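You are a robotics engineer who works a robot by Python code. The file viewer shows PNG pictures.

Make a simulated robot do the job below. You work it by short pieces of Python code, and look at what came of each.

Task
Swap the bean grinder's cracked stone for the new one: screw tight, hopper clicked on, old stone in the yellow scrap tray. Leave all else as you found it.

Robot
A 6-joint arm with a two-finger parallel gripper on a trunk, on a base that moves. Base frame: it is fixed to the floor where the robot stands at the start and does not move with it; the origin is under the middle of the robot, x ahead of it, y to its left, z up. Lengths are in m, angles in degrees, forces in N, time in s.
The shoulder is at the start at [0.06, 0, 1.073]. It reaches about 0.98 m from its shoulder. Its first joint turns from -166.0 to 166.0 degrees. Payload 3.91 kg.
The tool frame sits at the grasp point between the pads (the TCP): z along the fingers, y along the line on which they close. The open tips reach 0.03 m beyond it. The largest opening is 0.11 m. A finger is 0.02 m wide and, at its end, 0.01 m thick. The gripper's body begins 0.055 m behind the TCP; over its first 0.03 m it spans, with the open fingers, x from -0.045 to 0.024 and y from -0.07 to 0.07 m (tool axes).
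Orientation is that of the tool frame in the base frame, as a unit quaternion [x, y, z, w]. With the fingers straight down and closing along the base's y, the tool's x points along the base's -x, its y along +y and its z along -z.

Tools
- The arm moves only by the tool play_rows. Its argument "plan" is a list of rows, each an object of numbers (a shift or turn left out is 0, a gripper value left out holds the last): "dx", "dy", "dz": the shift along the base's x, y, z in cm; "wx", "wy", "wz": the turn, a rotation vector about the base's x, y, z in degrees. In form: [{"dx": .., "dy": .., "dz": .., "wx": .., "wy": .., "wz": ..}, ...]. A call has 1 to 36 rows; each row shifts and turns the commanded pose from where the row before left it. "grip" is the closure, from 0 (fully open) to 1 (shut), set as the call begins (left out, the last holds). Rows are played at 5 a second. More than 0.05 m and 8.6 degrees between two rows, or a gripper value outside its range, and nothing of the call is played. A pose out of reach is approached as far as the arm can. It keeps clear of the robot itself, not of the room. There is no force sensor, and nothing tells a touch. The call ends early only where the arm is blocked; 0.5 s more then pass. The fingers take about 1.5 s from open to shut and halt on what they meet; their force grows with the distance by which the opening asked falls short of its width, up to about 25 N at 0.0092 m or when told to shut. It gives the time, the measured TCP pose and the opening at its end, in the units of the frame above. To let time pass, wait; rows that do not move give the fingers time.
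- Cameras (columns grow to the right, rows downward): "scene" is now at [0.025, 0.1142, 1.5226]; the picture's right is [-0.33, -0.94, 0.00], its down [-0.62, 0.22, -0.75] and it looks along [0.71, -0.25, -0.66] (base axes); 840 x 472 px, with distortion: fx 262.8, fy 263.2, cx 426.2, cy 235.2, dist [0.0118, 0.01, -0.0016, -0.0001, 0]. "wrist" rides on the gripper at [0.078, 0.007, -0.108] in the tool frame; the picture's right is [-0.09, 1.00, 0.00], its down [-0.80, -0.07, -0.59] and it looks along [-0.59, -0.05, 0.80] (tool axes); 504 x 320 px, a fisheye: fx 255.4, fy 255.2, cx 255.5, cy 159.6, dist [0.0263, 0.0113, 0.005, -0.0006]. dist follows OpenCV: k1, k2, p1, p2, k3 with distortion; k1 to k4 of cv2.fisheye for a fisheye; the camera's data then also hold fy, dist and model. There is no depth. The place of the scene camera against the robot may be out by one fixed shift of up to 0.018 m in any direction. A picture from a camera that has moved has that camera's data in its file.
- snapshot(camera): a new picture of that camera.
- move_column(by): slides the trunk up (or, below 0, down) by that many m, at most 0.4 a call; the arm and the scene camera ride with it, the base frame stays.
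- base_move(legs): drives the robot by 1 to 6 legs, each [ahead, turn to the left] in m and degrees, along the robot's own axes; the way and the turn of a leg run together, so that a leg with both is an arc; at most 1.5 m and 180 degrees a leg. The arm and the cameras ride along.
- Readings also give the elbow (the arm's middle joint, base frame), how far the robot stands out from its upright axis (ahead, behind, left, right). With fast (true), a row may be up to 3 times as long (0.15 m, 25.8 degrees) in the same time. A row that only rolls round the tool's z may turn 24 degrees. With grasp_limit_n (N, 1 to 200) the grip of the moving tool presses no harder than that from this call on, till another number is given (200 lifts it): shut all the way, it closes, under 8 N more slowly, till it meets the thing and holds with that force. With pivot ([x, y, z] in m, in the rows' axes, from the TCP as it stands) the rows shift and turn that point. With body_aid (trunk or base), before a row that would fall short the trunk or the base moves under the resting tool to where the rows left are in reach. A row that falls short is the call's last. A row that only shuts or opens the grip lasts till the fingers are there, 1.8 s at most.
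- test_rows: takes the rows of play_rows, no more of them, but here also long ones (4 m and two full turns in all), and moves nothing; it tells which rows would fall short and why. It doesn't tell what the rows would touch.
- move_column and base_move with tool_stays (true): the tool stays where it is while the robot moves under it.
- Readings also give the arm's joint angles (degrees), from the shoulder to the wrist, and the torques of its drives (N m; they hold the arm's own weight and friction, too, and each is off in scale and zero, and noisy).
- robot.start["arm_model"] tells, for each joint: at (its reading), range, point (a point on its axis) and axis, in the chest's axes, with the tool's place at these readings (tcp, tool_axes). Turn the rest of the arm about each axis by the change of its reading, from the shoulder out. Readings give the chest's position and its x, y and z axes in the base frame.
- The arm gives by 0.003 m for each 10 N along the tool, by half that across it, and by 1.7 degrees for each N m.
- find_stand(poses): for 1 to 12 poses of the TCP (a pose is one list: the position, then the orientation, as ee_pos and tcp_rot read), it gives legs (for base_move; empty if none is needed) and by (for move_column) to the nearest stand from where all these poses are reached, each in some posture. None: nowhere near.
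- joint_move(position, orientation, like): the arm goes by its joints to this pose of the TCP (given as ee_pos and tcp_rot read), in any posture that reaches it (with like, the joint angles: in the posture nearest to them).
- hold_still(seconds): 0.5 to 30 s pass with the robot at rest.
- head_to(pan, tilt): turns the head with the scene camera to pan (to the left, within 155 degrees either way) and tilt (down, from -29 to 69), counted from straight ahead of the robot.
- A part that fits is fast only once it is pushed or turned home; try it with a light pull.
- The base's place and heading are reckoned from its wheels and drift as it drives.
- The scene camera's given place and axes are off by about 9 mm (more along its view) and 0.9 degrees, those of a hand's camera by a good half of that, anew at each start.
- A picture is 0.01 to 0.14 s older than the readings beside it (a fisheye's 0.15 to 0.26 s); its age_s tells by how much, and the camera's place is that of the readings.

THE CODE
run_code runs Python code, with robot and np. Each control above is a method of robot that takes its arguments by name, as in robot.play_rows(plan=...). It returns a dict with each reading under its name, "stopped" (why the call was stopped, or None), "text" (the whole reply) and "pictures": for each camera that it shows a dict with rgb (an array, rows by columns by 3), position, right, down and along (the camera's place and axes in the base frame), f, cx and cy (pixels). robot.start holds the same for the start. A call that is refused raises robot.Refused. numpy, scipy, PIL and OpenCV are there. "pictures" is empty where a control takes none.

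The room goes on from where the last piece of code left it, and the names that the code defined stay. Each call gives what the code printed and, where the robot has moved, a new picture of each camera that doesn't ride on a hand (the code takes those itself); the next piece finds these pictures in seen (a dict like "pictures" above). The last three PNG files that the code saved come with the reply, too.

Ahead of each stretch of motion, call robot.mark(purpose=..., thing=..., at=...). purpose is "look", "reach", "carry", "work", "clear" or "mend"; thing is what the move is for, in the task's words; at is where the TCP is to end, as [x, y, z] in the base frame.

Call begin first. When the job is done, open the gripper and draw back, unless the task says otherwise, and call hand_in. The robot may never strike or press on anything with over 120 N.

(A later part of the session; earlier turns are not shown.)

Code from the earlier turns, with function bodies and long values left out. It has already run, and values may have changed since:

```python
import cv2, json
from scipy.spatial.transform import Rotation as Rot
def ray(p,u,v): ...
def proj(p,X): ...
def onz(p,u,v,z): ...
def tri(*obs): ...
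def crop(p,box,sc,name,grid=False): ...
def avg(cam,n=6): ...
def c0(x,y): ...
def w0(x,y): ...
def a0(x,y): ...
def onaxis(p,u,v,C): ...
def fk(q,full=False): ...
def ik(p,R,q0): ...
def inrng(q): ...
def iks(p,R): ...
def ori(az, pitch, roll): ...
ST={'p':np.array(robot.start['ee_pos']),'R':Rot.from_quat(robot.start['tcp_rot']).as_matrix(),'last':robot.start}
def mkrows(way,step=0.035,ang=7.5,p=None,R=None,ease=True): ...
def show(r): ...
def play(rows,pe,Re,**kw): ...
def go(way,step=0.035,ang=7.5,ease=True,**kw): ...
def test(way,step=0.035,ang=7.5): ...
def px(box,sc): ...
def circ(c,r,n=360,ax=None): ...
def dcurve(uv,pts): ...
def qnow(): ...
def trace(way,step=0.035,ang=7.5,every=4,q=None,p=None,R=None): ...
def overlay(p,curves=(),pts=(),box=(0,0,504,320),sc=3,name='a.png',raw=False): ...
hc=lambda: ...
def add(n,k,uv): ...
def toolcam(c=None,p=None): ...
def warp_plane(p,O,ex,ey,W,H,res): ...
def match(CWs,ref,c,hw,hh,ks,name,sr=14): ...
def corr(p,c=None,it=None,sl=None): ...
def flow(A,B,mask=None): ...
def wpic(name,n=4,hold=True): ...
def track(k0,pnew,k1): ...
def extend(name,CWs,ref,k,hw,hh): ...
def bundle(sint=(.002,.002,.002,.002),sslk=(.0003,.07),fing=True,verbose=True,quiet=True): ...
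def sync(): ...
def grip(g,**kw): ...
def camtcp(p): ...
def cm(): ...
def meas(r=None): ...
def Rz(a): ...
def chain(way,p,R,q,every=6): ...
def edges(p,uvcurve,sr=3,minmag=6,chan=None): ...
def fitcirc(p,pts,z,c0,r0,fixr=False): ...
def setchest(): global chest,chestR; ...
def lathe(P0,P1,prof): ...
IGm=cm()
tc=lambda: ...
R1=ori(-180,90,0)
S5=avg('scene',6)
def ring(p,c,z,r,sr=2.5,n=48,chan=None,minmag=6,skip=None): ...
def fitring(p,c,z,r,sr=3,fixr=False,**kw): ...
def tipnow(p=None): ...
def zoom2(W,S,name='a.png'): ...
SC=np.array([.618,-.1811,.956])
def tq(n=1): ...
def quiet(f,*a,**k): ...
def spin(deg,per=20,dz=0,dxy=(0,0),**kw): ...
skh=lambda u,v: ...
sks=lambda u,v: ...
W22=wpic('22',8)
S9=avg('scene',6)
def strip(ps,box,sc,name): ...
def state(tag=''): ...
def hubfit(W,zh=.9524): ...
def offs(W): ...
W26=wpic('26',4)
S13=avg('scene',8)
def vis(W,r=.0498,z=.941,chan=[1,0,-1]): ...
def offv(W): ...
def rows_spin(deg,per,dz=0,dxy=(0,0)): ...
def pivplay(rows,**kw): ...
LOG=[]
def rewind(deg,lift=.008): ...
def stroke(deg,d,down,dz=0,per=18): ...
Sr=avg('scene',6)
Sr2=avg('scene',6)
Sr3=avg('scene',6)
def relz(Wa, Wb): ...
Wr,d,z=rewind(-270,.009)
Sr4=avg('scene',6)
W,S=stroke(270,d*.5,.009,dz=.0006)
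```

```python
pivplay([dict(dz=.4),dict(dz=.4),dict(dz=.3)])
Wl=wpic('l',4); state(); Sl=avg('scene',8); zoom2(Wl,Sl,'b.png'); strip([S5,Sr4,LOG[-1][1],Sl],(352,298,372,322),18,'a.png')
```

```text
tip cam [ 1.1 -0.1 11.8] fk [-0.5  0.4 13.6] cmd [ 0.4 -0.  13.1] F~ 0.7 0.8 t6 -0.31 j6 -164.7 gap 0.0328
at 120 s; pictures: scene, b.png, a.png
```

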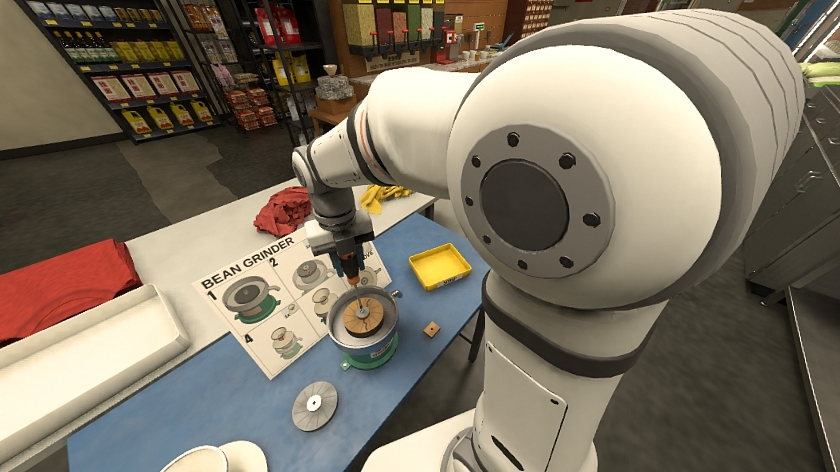

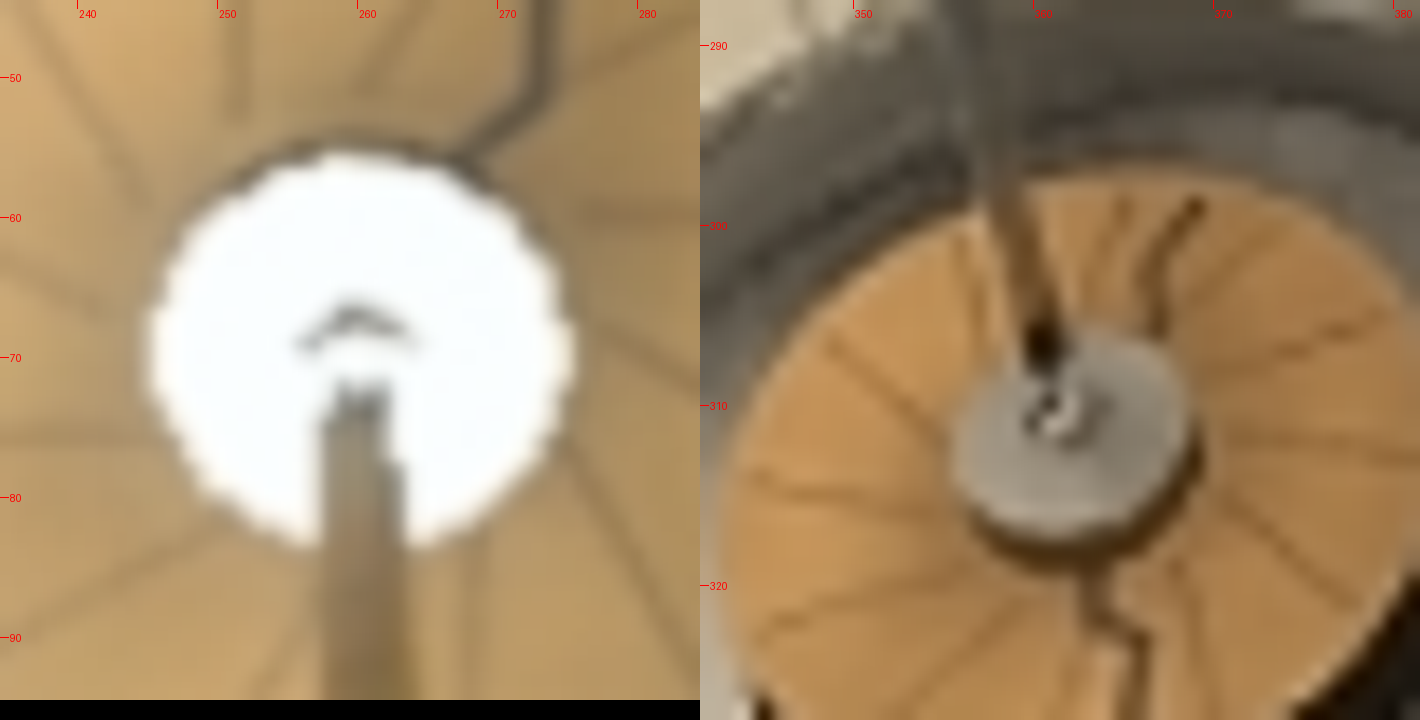

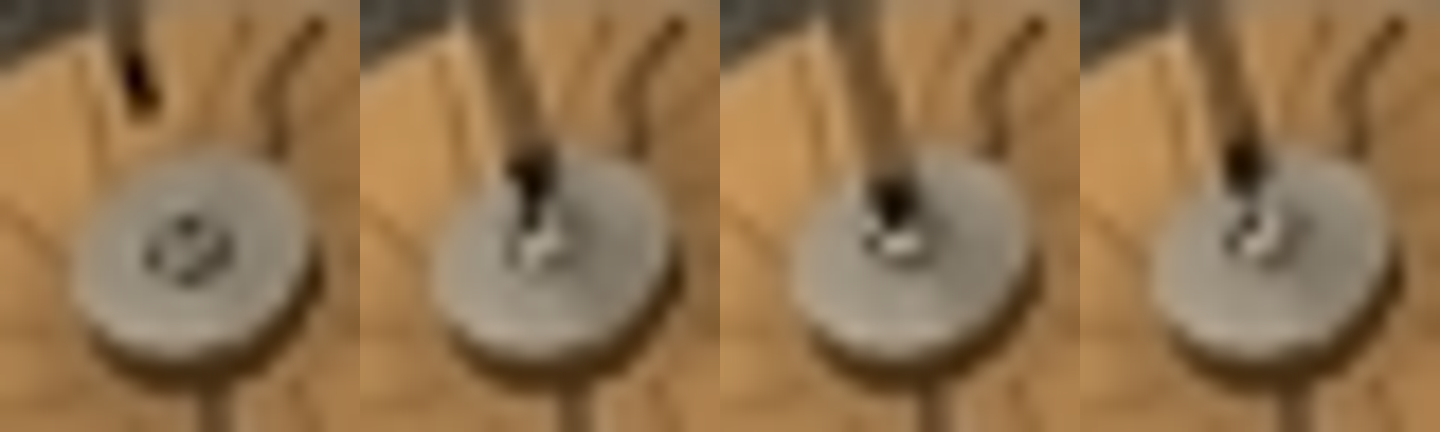

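```python
pivplay(rows_spin(-270,23))
Wr=wpic('r',4); d,z=offv(Wr); state('rewound'); print(d,z)
W,S=stroke(270,d*.5,.0102,dz=.0005)
zoom2(W,S); strip([l[1] for l in LOG[-4:]],(352,298,372,322),18,'b.png')
print([round(float(relz(W22,w)),2) for w in [W26]+[l[0] for l in LOG]])
```

```text
rewound tip cam [ 1.2  0.3 11.6] fk [-1.5  0.6 13.1] cmd [ 0.4 -0.  13.1] F~ -0.3 0.4 t6 -0.36 j6 105.5 gap 0.0328
[ 0.0005 -0.0001  0.    ] 0.17572986004454244
turned tip cam [-1.3  0.5  4.4] fk [-1.4  0.2  5.9] cmd [ 0.7 -0.1  3.4] F~ 6.2 9.0 t6 -0.32 j6 -164.4 gap 0.0328
  offset mm [-0.6  0.3  0. ] z 170.37
[0.53, 1.36, 1.78, 2.43, 3.85, 4.5]
at 128 s; pictures: scene, a.png, b.png
```

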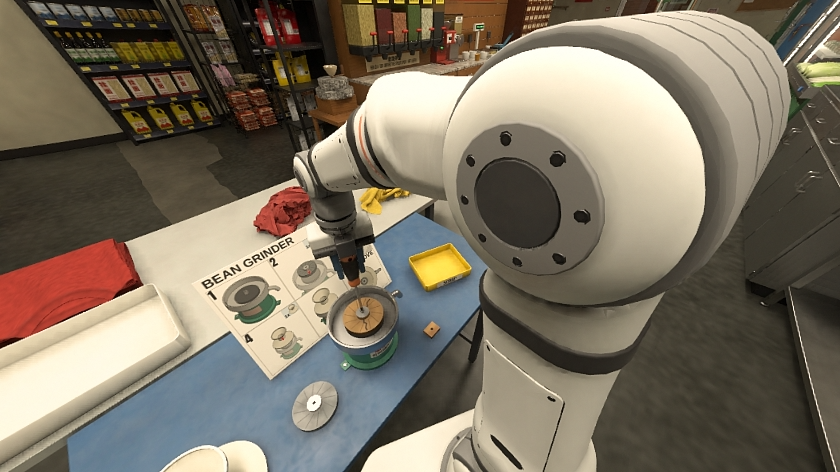

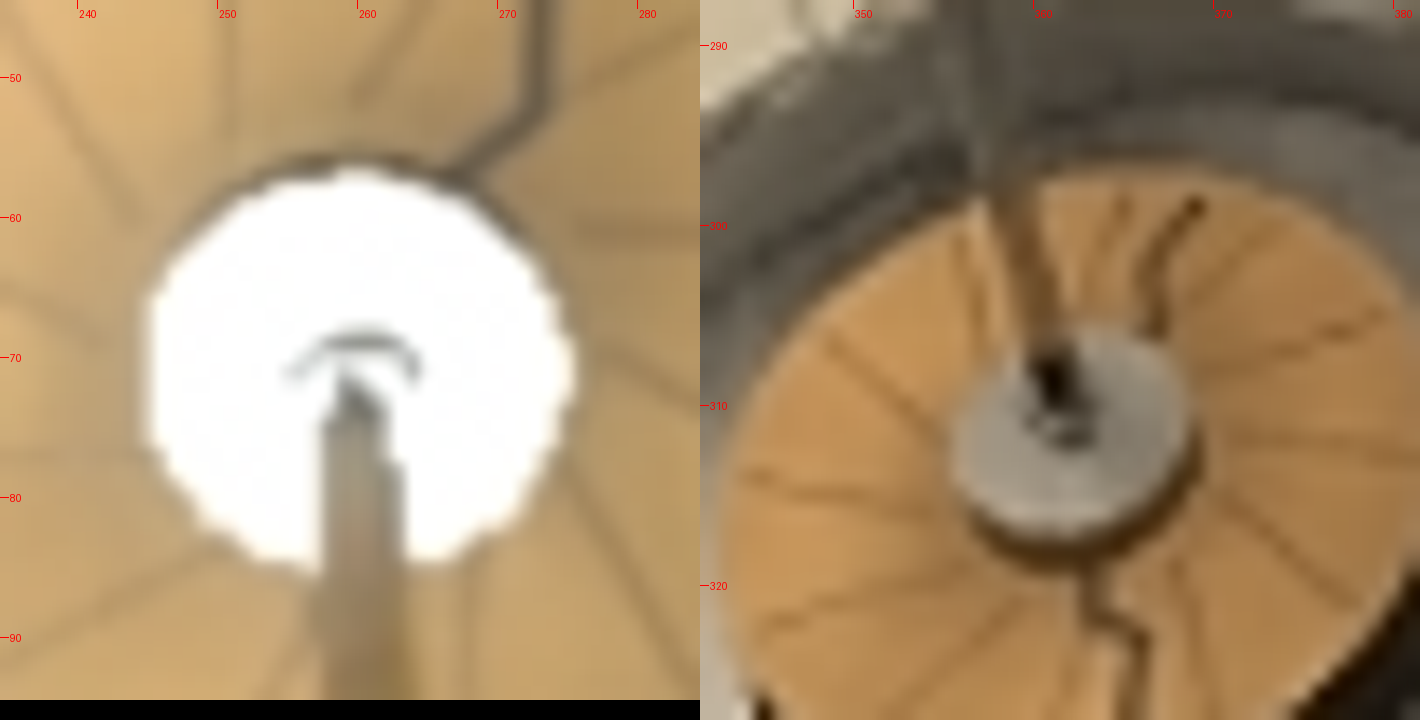

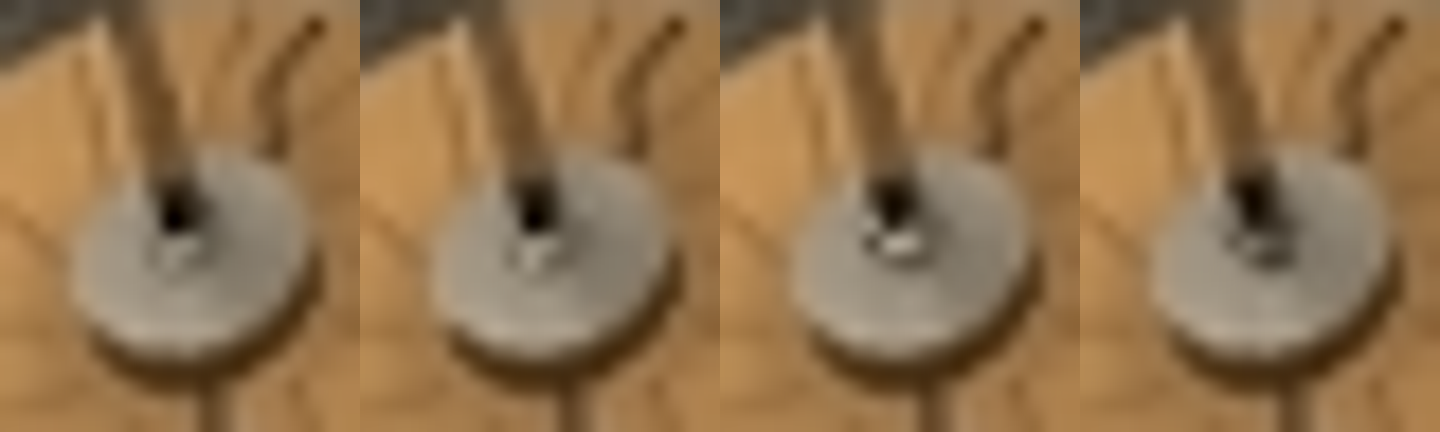

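```python
Wr,d,z=rewind(-270,.010)
Sr5=avg('scene',6); zoom2(Wr,Sr5,'b.png'); strip([S5,Sr3,Sr4,Sl,Sr5],(352,298,372,322),15,'a.png')
```

```text
rewound tip cam [ 0.5 -1.1 11. ] fk [-1.4  0.1 13.6] cmd [ 0.7 -0.1 13.4] F~ -0.8 0.7 t6 -0.37 j6 105.5 gap 0.0328
  offset mm [0.1 0.1 0. ] z 176.6
at 132 s; pictures: scene, b.png, a.png
```

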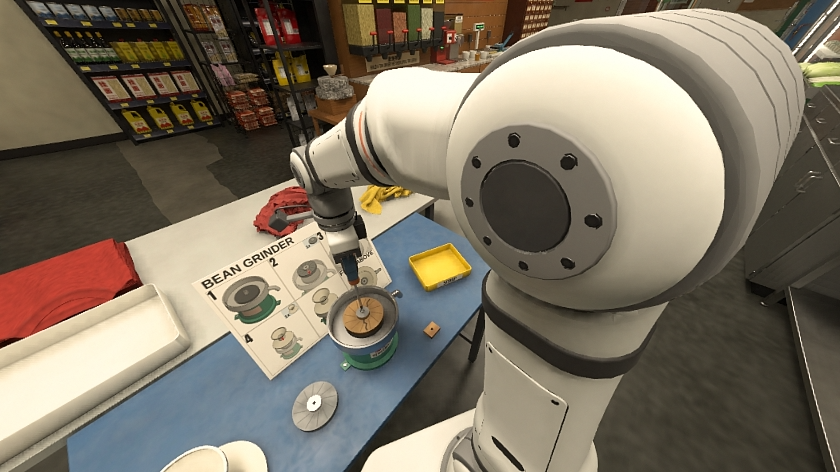

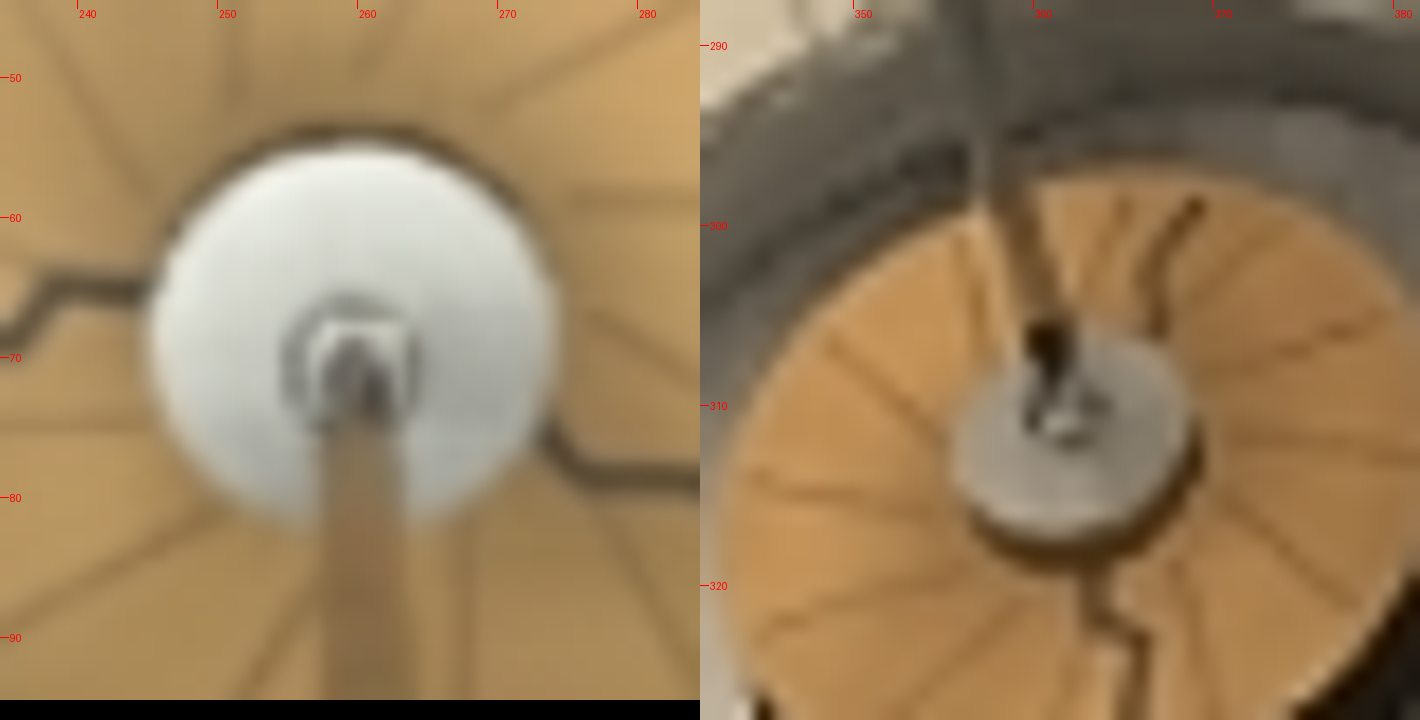

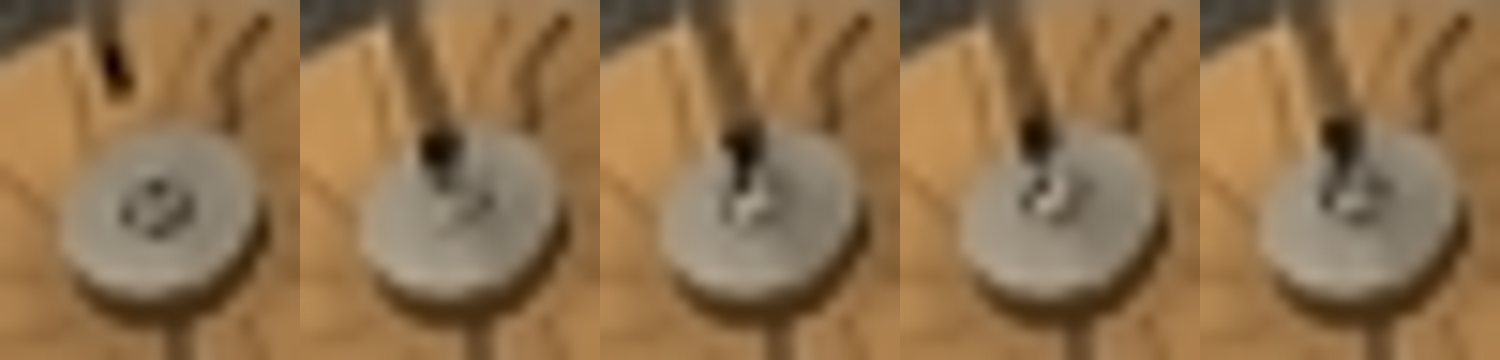

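```python
W,S=stroke(270,d*.5,.0098,dz=.0007)
zoom2(W,S); strip([l[1] for l in LOG[-4:]],(352,298,372,322),18,'b.png')
print([round(float(relz(W22,w)),2) for w in [W26]+[l[0] for l in LOG]])
```

```text
turned tip cam [0.3 1.8 4.8] fk [-0.2 -0.2  6.9] cmd [ 0.7 -0.   4.3] F~ 3.9 6.0 t6 -0.32 j6 -164.5 gap 0.0328
  offset mm [-0.5  0.4  0. ] z 170.23
[0.53, 1.36, 1.78, 2.43, 3.85, 4.5, 4.29]
at 137 s; pictures: scene, a.png, b.png
```

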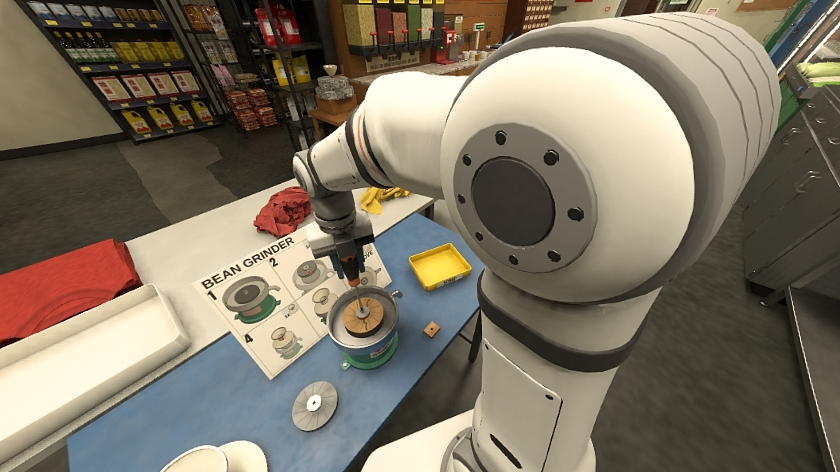

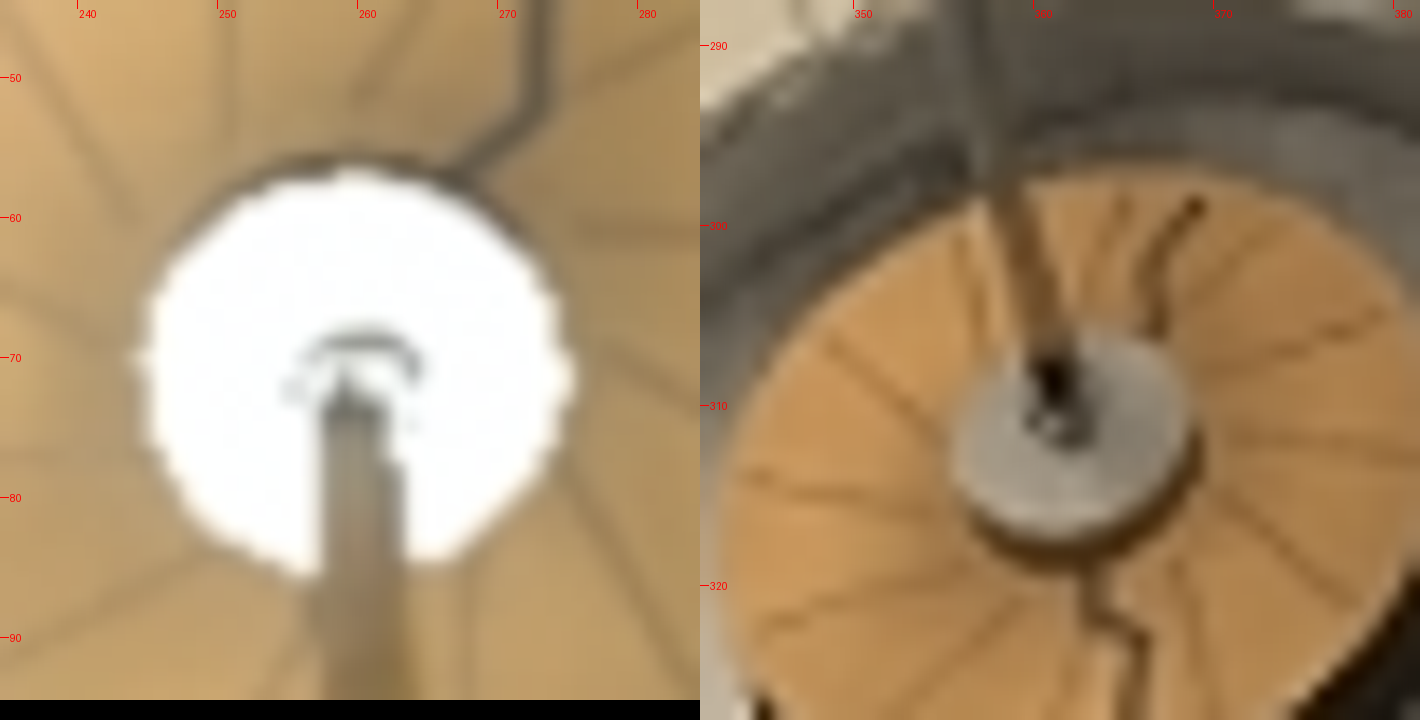

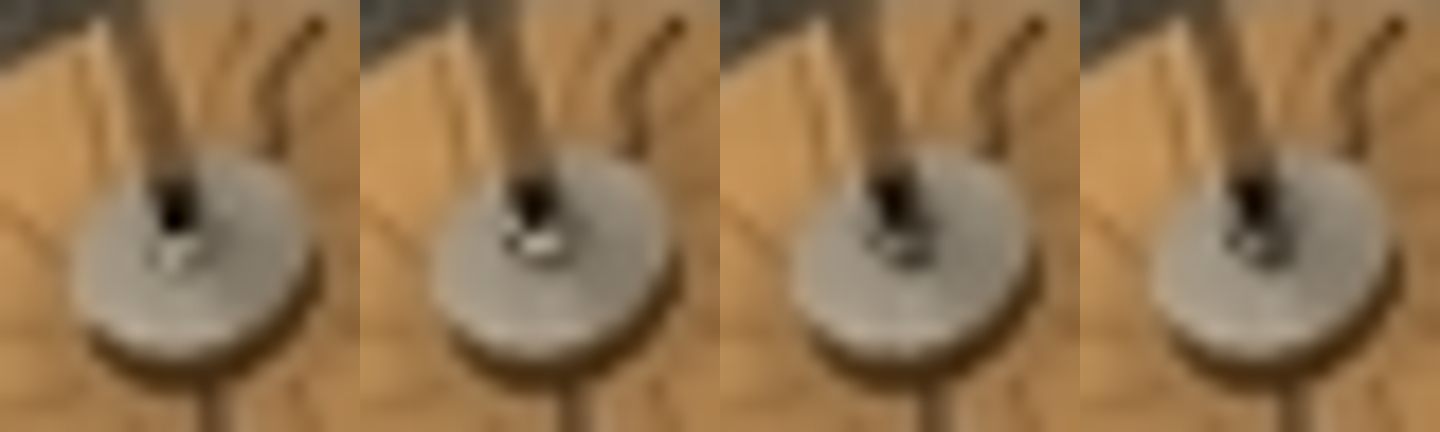

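```python
Wr6,d,z=rewind(-270,.0095)
Sr6=avg('scene',12); zoom2(Wr6,Sr6,'b.png'); strip([Sr2,Sr3,Sr4,Sr5,Sr6],(355,302,369,318),21,'a.png')
def nrm(S):
    g=S['rgb'][300:322,350:374].astype(float).mean(2); return g/np.median(g[12:17,8:16])
L=[S9,S13]+[l[1] for l in LOG]
print([round(float(np.abs(nrm(a)-nrm(b))[9:15,9:16].mean()),3) for a,b in zip(L[:-1],L[1:])])
L=[Sr,Sr2,Sr3,Sr4,Sr5,Sr6]
print([round(float(np.abs(nrm(a)-nrm(b))[10:15,9:16].mean()),3) for a,b in zip(L[:-1],L[1:])])
```

```text
rewound tip cam [ 0.4 -0.6  9.8] fk [-1.2  0.  12.4] cmd [ 0.7 -0.  13.8] F~ -0.9 0.7 t6 -0.37 j6 105.5 gap 0.0328
  offset mm [0.3 0.2 0. ] z 175.3
[0.063, 0.045, 0.053, 0.037, 0.065, 0.063, 0.019]
[0.064, 0.05, 0.065, 0.069, 0.063]
at 140 s; pictures: scene, b.png, a.png
```

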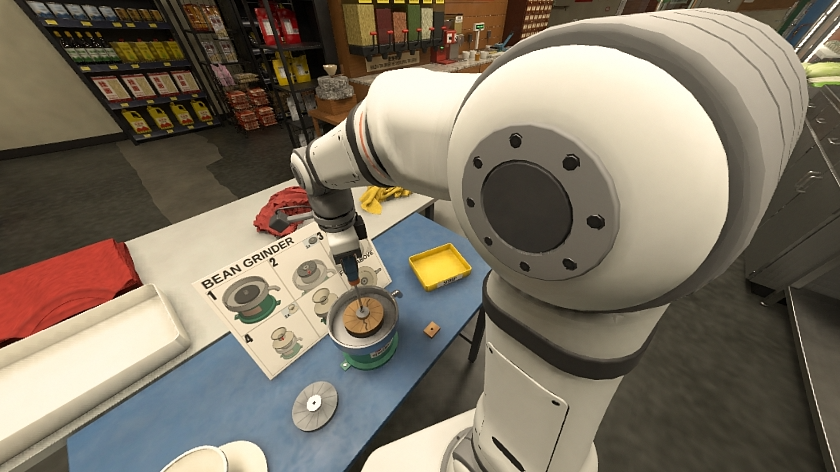

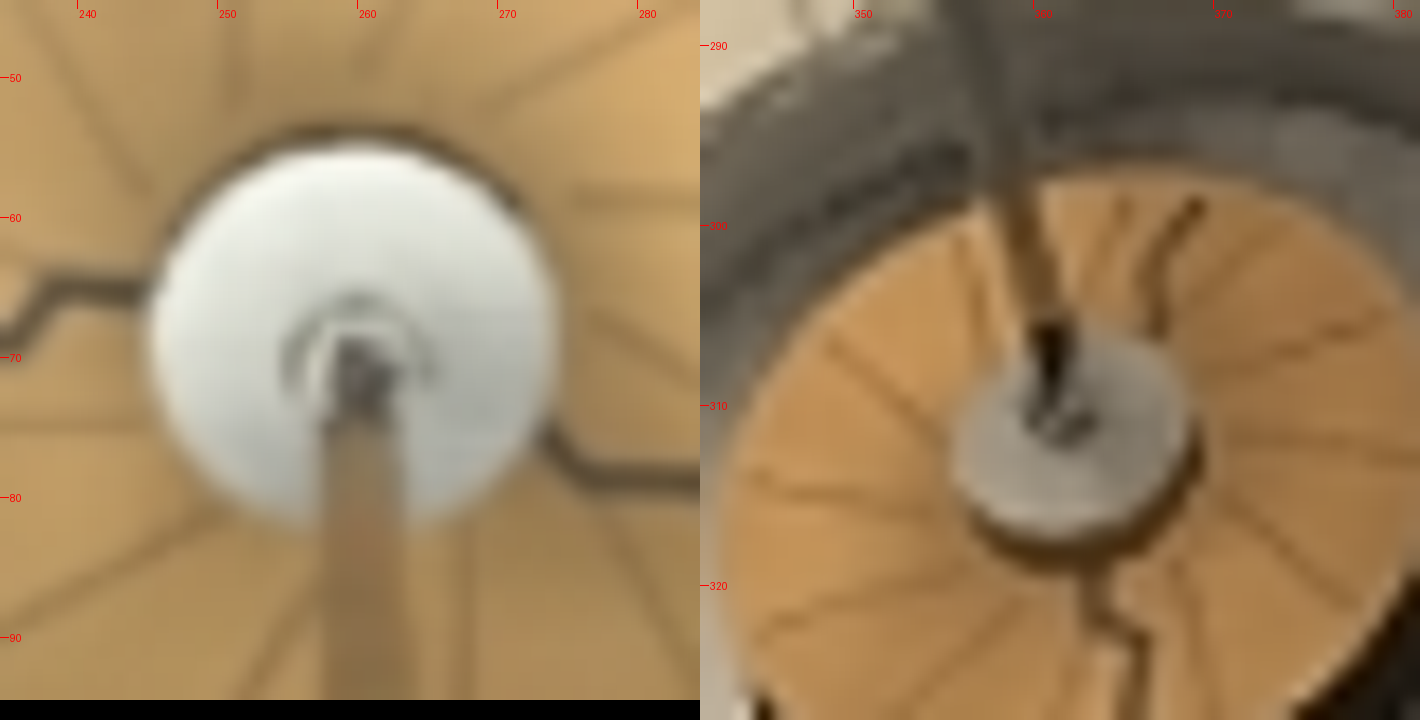

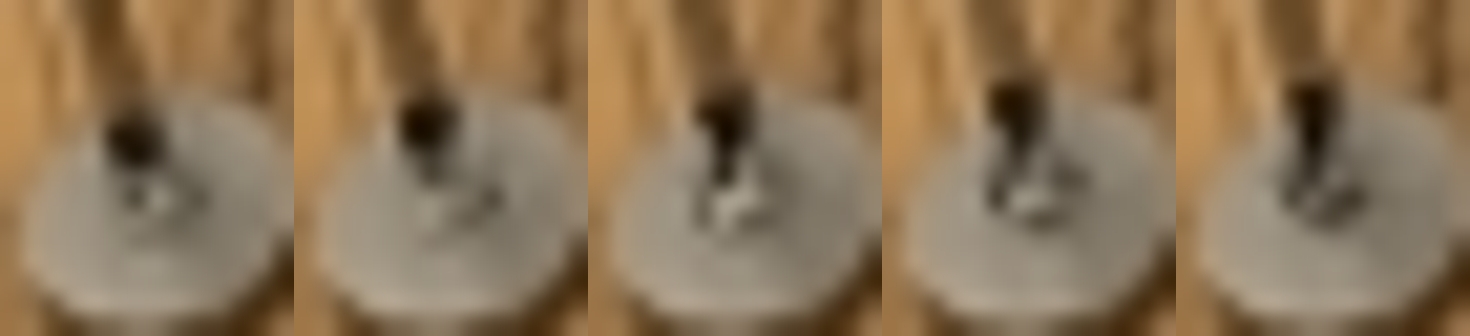

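```python
W,S=stroke(270,d*.5,.0098,dz=.0003)
zoom2(W,S); strip([l[1] for l in LOG[-4:]],(352,298,372,322),18,'b.png')
print([round(float(relz(W22,w)),2) for w in [W26]+[l[0] for l in LOG]])
L=[S9,S13]+[l[1] for l in LOG]
print([round(float(np.abs(nrm(a)-nrm(b))[9:15,9:16].mean()),3) for a,b in zip(L[:-1],L[1:])])
```

```text
turned tip cam [0.  0.3 4.6] fk [-0.8 -0.2  5.9] cmd [0.9 0.1 4.3] F~ 5.8 8.6 t6 -0.29 j6 -164.6 gap 0.0328
  offset mm [-0.6  0.2  0. ] z 170.35
[0.53, 1.36, 1.78, 2.43, 3.85, 4.5, 4.29, 4.3]
[0.063, 0.045, 0.053, 0.037, 0.065, 0.063, 0.019, 0.02]
at 145 s; pictures: scene, a.png, b.png
```

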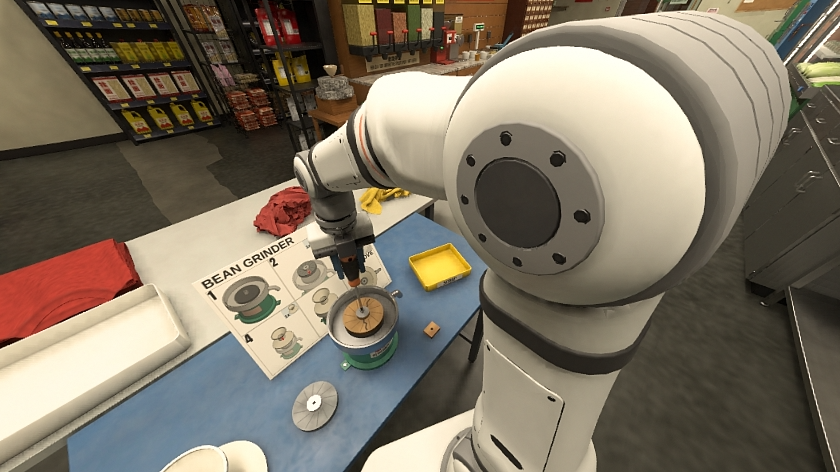

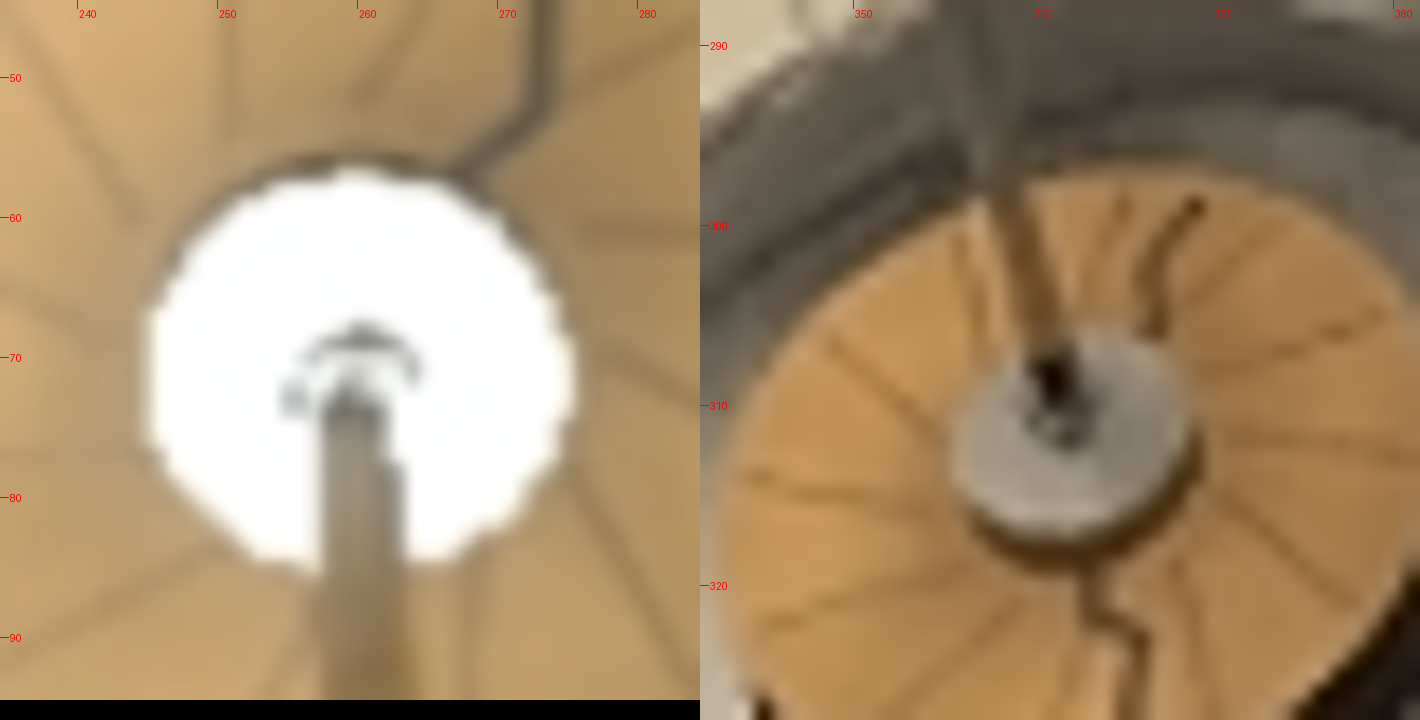

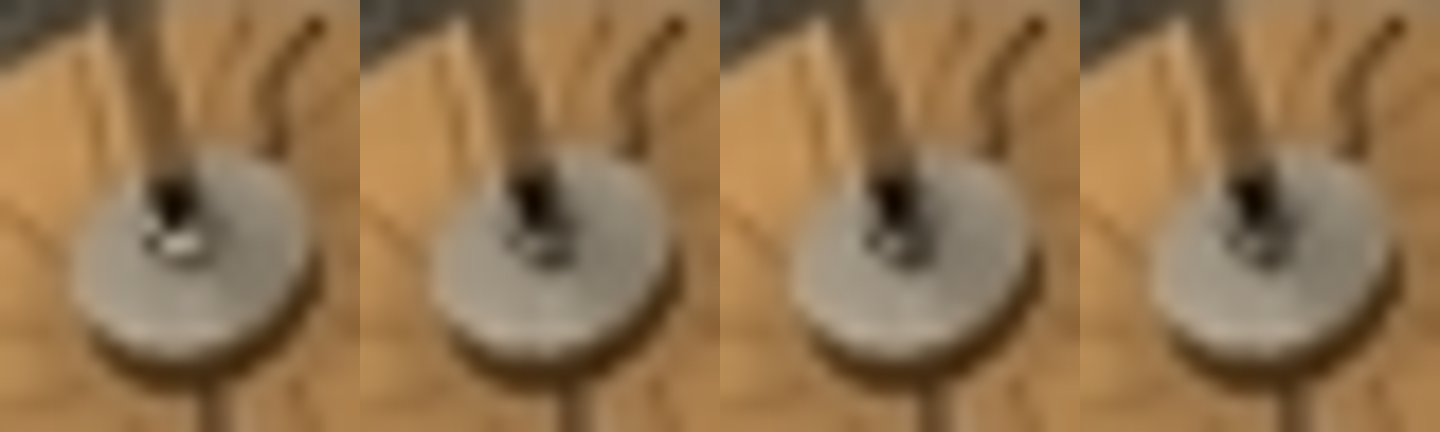

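```python
robot.mark(purpose='carry',thing='screwdriver',at=IGm[0].round(3).tolist())
pivplay([dict(dz=.5),dict(dz=.6),dict(dz=.6)]+rows_spin(-328,23.5,dz=.016))
W27=wpic('27',6); state(); S14=avg('scene',8); zoom2(W27,S14)
print(ST['p'],Rot.from_matrix(ST['R']@R1.T).as_rotvec()*57.3)
print(onz(tc(),260,72.7,.16))
```

```text
tip cam [ 2.1  0.2 33.5] fk [ 1.2  1.  35.9] cmd [ 0.9  0.1 37.3] F~ -1.7 1.5 t6 -0.41 j6 163.3 gap 0.0328
[ 0.6209 -0.1806  1.1583] [ 0.  0. -0.]
[0.0004 0.0006 0.16  ]
at 150 s; pictures: scene, a.png
```

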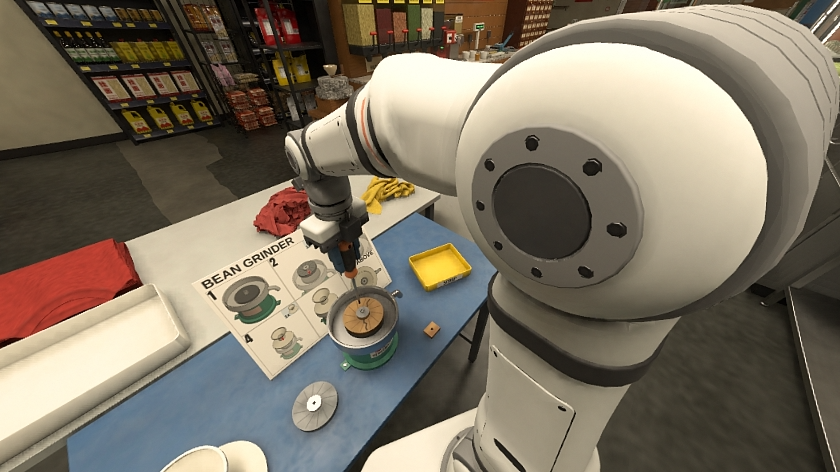

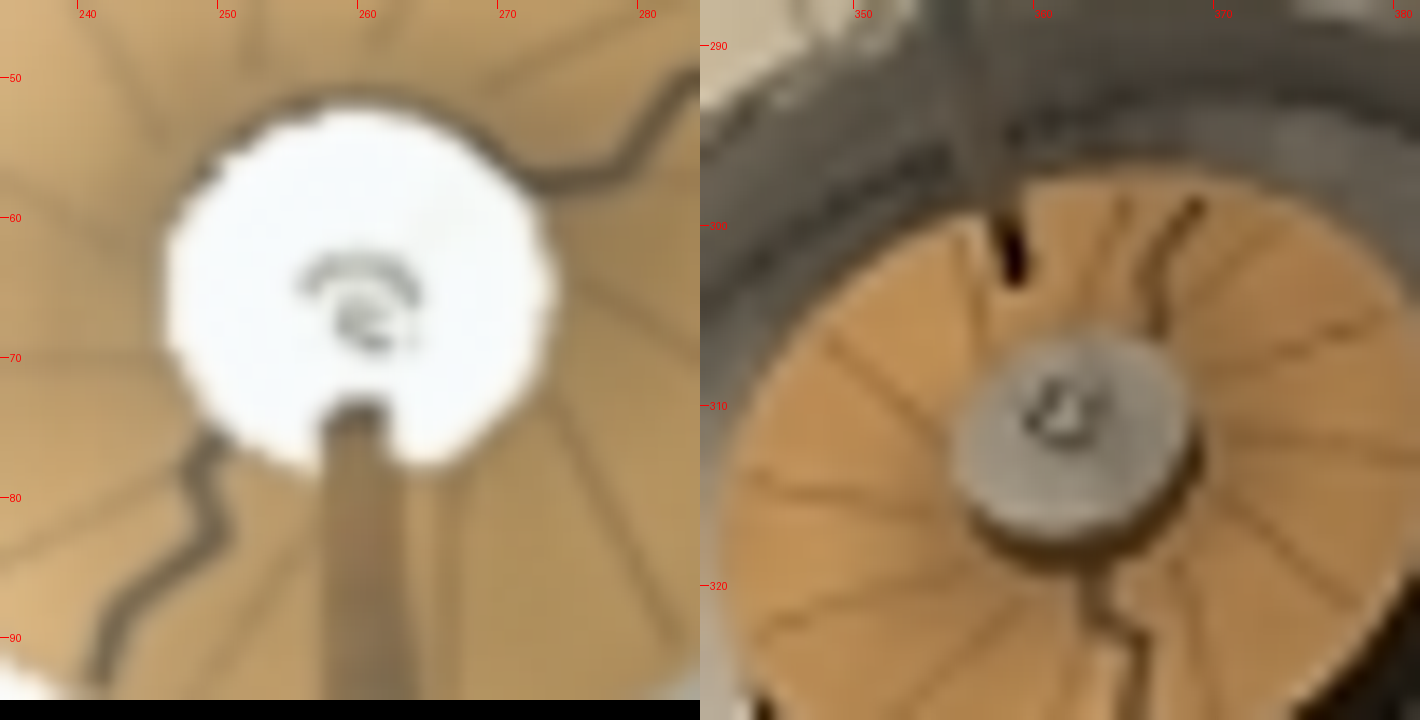

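```python
toedge=lambda h:[([.585,-.30,1.135],ori(0,70,180)),([.525,-.395,1.02],ori(0,40,180)),([.475,-.39,.90],ori(0,15,180)),(IGm[0]+[0,0,.03],IGm[1],.03),(IGm[0]+[0,0,h],IGm[1],.015)]
go(toedge(.007),step=.035,ang=7)
W28=wpic('28',4); show(ST['last']); print(fk(qnow())[0],IGm[0])
overlay(W28,[],[[.4903,-.3054,.8104]],box=(130,0,400,250),sc=4,name='a.png')
```

```text
t 153.3 stop None pos [ 0.4517 -0.3708  0.818 ] err mm [ 0.9  0.8 -5.9] rot err [-0.44  0.09 -0.01] gap 0.0328 
   q [48.9, 67.1, 0.0, 131.3, 94.0, 88.0, -19.0] tau [-1.64, -21.02, -0.38, 0.85, -0.31, 1.24, -0.32]
t 153.8 stop None pos [ 0.4518 -0.3707  0.8182] err mm [ 0.9  0.9 -5.7] rot err [-0.42  0.13  0.  ] gap 0.0328 
   q [48.9, 67.1, 0.0, 131.3, 94.0, 87.9, -19.0] tau [-1.37, -20.82, -0.17, 0.69, -0.36, 1.33, -0.37]
[ 0.4499 -0.3713  0.8213] [ 0.4509 -0.3716  0.8169]
at 154 s; pictures: scene, a.png
```

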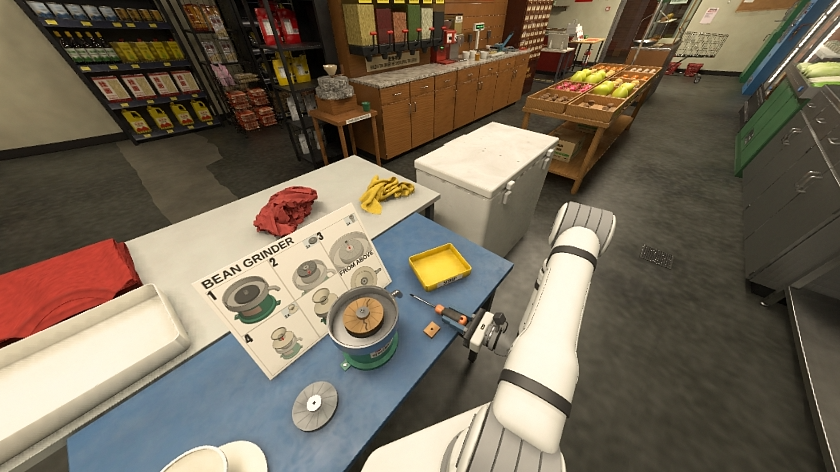

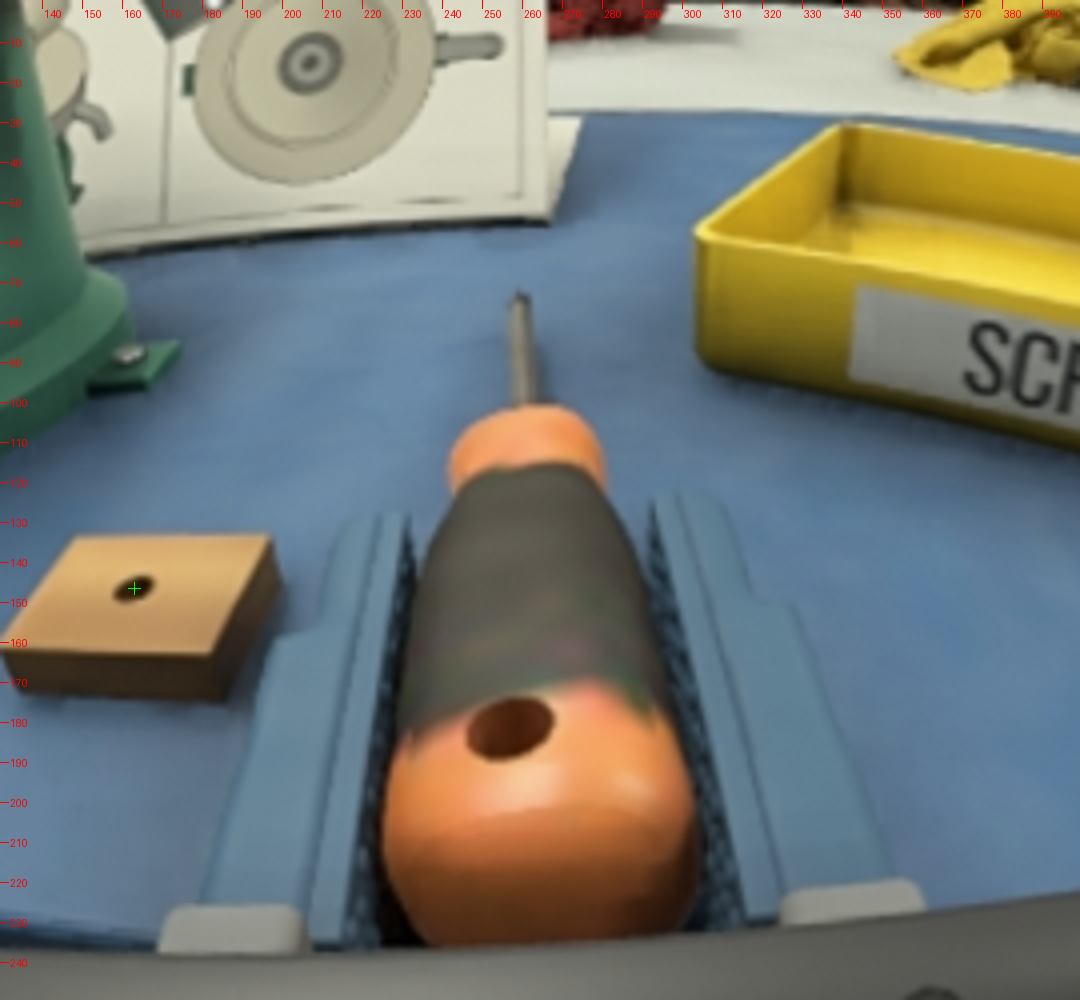

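```python
go([(ST['p']+[0,0,-.0025],None)])
grip(0.56)
W29=wpic('29',4); IG2=cm(); print(IG2[0],fk(qnow())[0]); crop(W29,(130,0,400,250),4,'a.png',True)
```

```text
t 154.3 stop None pos [ 0.4519 -0.3715  0.8177] err mm [ 1.   0.1 -3.7] rot err [-0.39  0.06  0.02] gap 0.0328 
   q [48.8, 67.3, 0.0, 131.0, 94.1, 88.0, -18.9] tau [-1.33, -20.07, 0.22, 0.57, -0.33, 1.33, -0.31]
t 155.1 stop None pos [ 0.452  -0.3715  0.8175] err mm [ 1.1  0.1 -3.9] rot err [-0.39  0.07  0.01] gap 0.049 
   q [48.7, 67.3, 0.0, 131.0, 94.1, 88.0, -18.9] tau [-0.93, -19.24, -0.08, 0.34, -0.36, 1.11, -0.35]
[ 0.4519 -0.3715  0.8175] [ 0.451 -0.372  0.82 ]
at 156 s; pictures: scene, a.png
```

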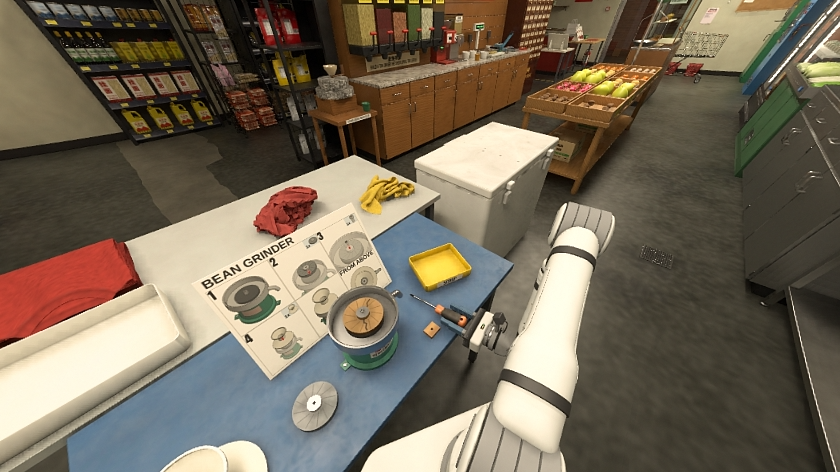

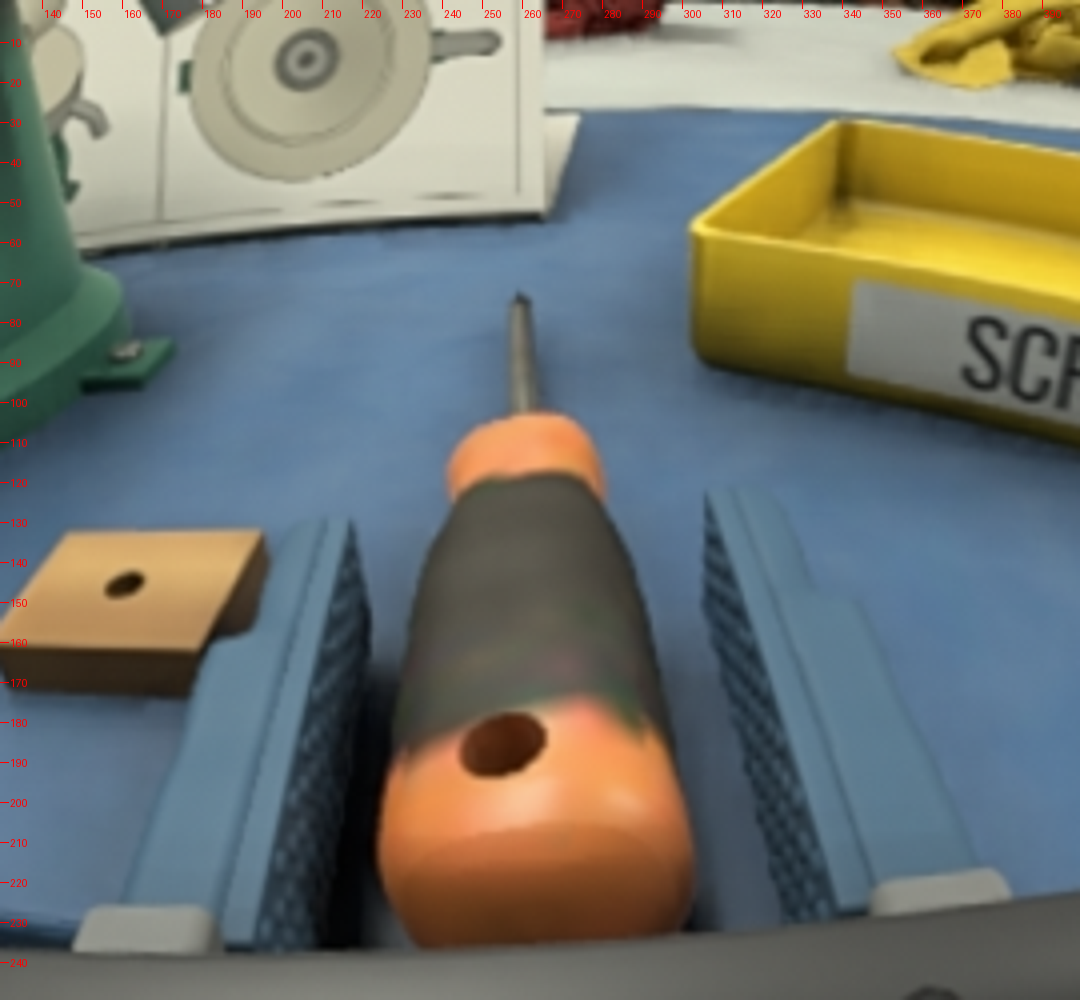

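```python
sync()
RS=ori(44,90,0)
way=[(ST['p']+[0,0,.04],ST['R'],.025),([.485,-.39,.93],ori(5,20,155)),([.54,-.34,1.02],ori(20,48,95)),([.595,-.23,1.045],ori(35,76,35)),([SC[0],SC[1],1.012],RS)]
trace(way,step=.035,ang=8.3,every=3)
robot.mark(purpose='reach',thing='screw',at=[SC[0],SC[1],.983])
go(way,step=.035,ang=8.3,grip=.76)
W30=wpic('30',8); show(ST['last']); crop(W30,(170,20,350,180),7,'a.png',True)
```

```text
0 [ 0.452 -0.372  0.83 ] [ 49.  66. 132.  94.  88. -19.] True 0.0 cam [ 0.348 -0.37   0.914]
3 [ 0.468 -0.381  0.893] [ 45.  50. 137.  95.  79. -19.] True 0.0 cam [ 0.376 -0.369  0.988]
6 [ 0.491 -0.384  0.94 ] [ 40.  35. 137.  91.  67. -23.] True 0.0 cam [ 0.412 -0.354  1.043]
9 [ 0.509 -0.368  0.97 ] [ 34.  27. 135.  82.  60. -30.] True 0.0 cam [ 0.428 -0.328  1.068]
12 [ 0.527 -0.352  0.999] [ 28.  18. 134.  72.  53. -34.] True 0.0 cam [ 0.442 -0.304  1.09 ]
15 [ 0.545 -0.33   1.022] [ 20.  12. 132.  60.  47. -38.] True 0.0 cam [ 0.451 -0.285  1.106]
18 [ 0.562 -0.296  1.03 ] [ 12.  10. 130.  47.  45. -42.] True 0.0 cam [ 0.46  -0.27   1.111]
21 [ 0.579 -0.262  1.038] [  2.   8. 129.  33.  44. -44.] True 0.0 cam [ 0.475 -0.257  1.121]
24 [ 0.596 -0.228  1.044] [ -8.   6. 127.  18.  43. -45.] True 0.0 cam [ 0.499 -0.244  1.134]
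27 [ 0.608 -0.203  1.026] [-16.   9. 125.   9.  43. -53.] True 0.0 cam [ 0.529 -0.244  1.126]
30 [ 0.618 -0.181  1.012] [-22.  12. 124.  -0.  44. -60.] True 0.0 cam [ 0.562 -0.235  1.12 ]
t 162.3 stop None pos [ 0.6174 -0.1827  1.0119] err mm [-0.6 -1.6 -0.1] rot err [ 0.05 -0.08 -0.07] gap 0.0268 
   q [-21.9, 11.7, 0.0, 124.4, 0.1, 43.9, -60.2] tau [-1.17, -13.6, -0.37, -7.77, 0.15, -0.14, -0.34]
t 162.8 stop None pos [ 0.6173 -0.1826  1.012 ] err mm [-0.7 -1.5  0. ] rot err [ 0.09 -0.13 -0.18] gap 0.0268 
   q [-21.9, 11.6, 0.0, 124.5, 0.1, 43.9, -60.2] tau [-1.24, -13.18, -0.31, -8.02, 0.06, -0.04, -0.31]
at 163 s; pictures: scene, a.png
```

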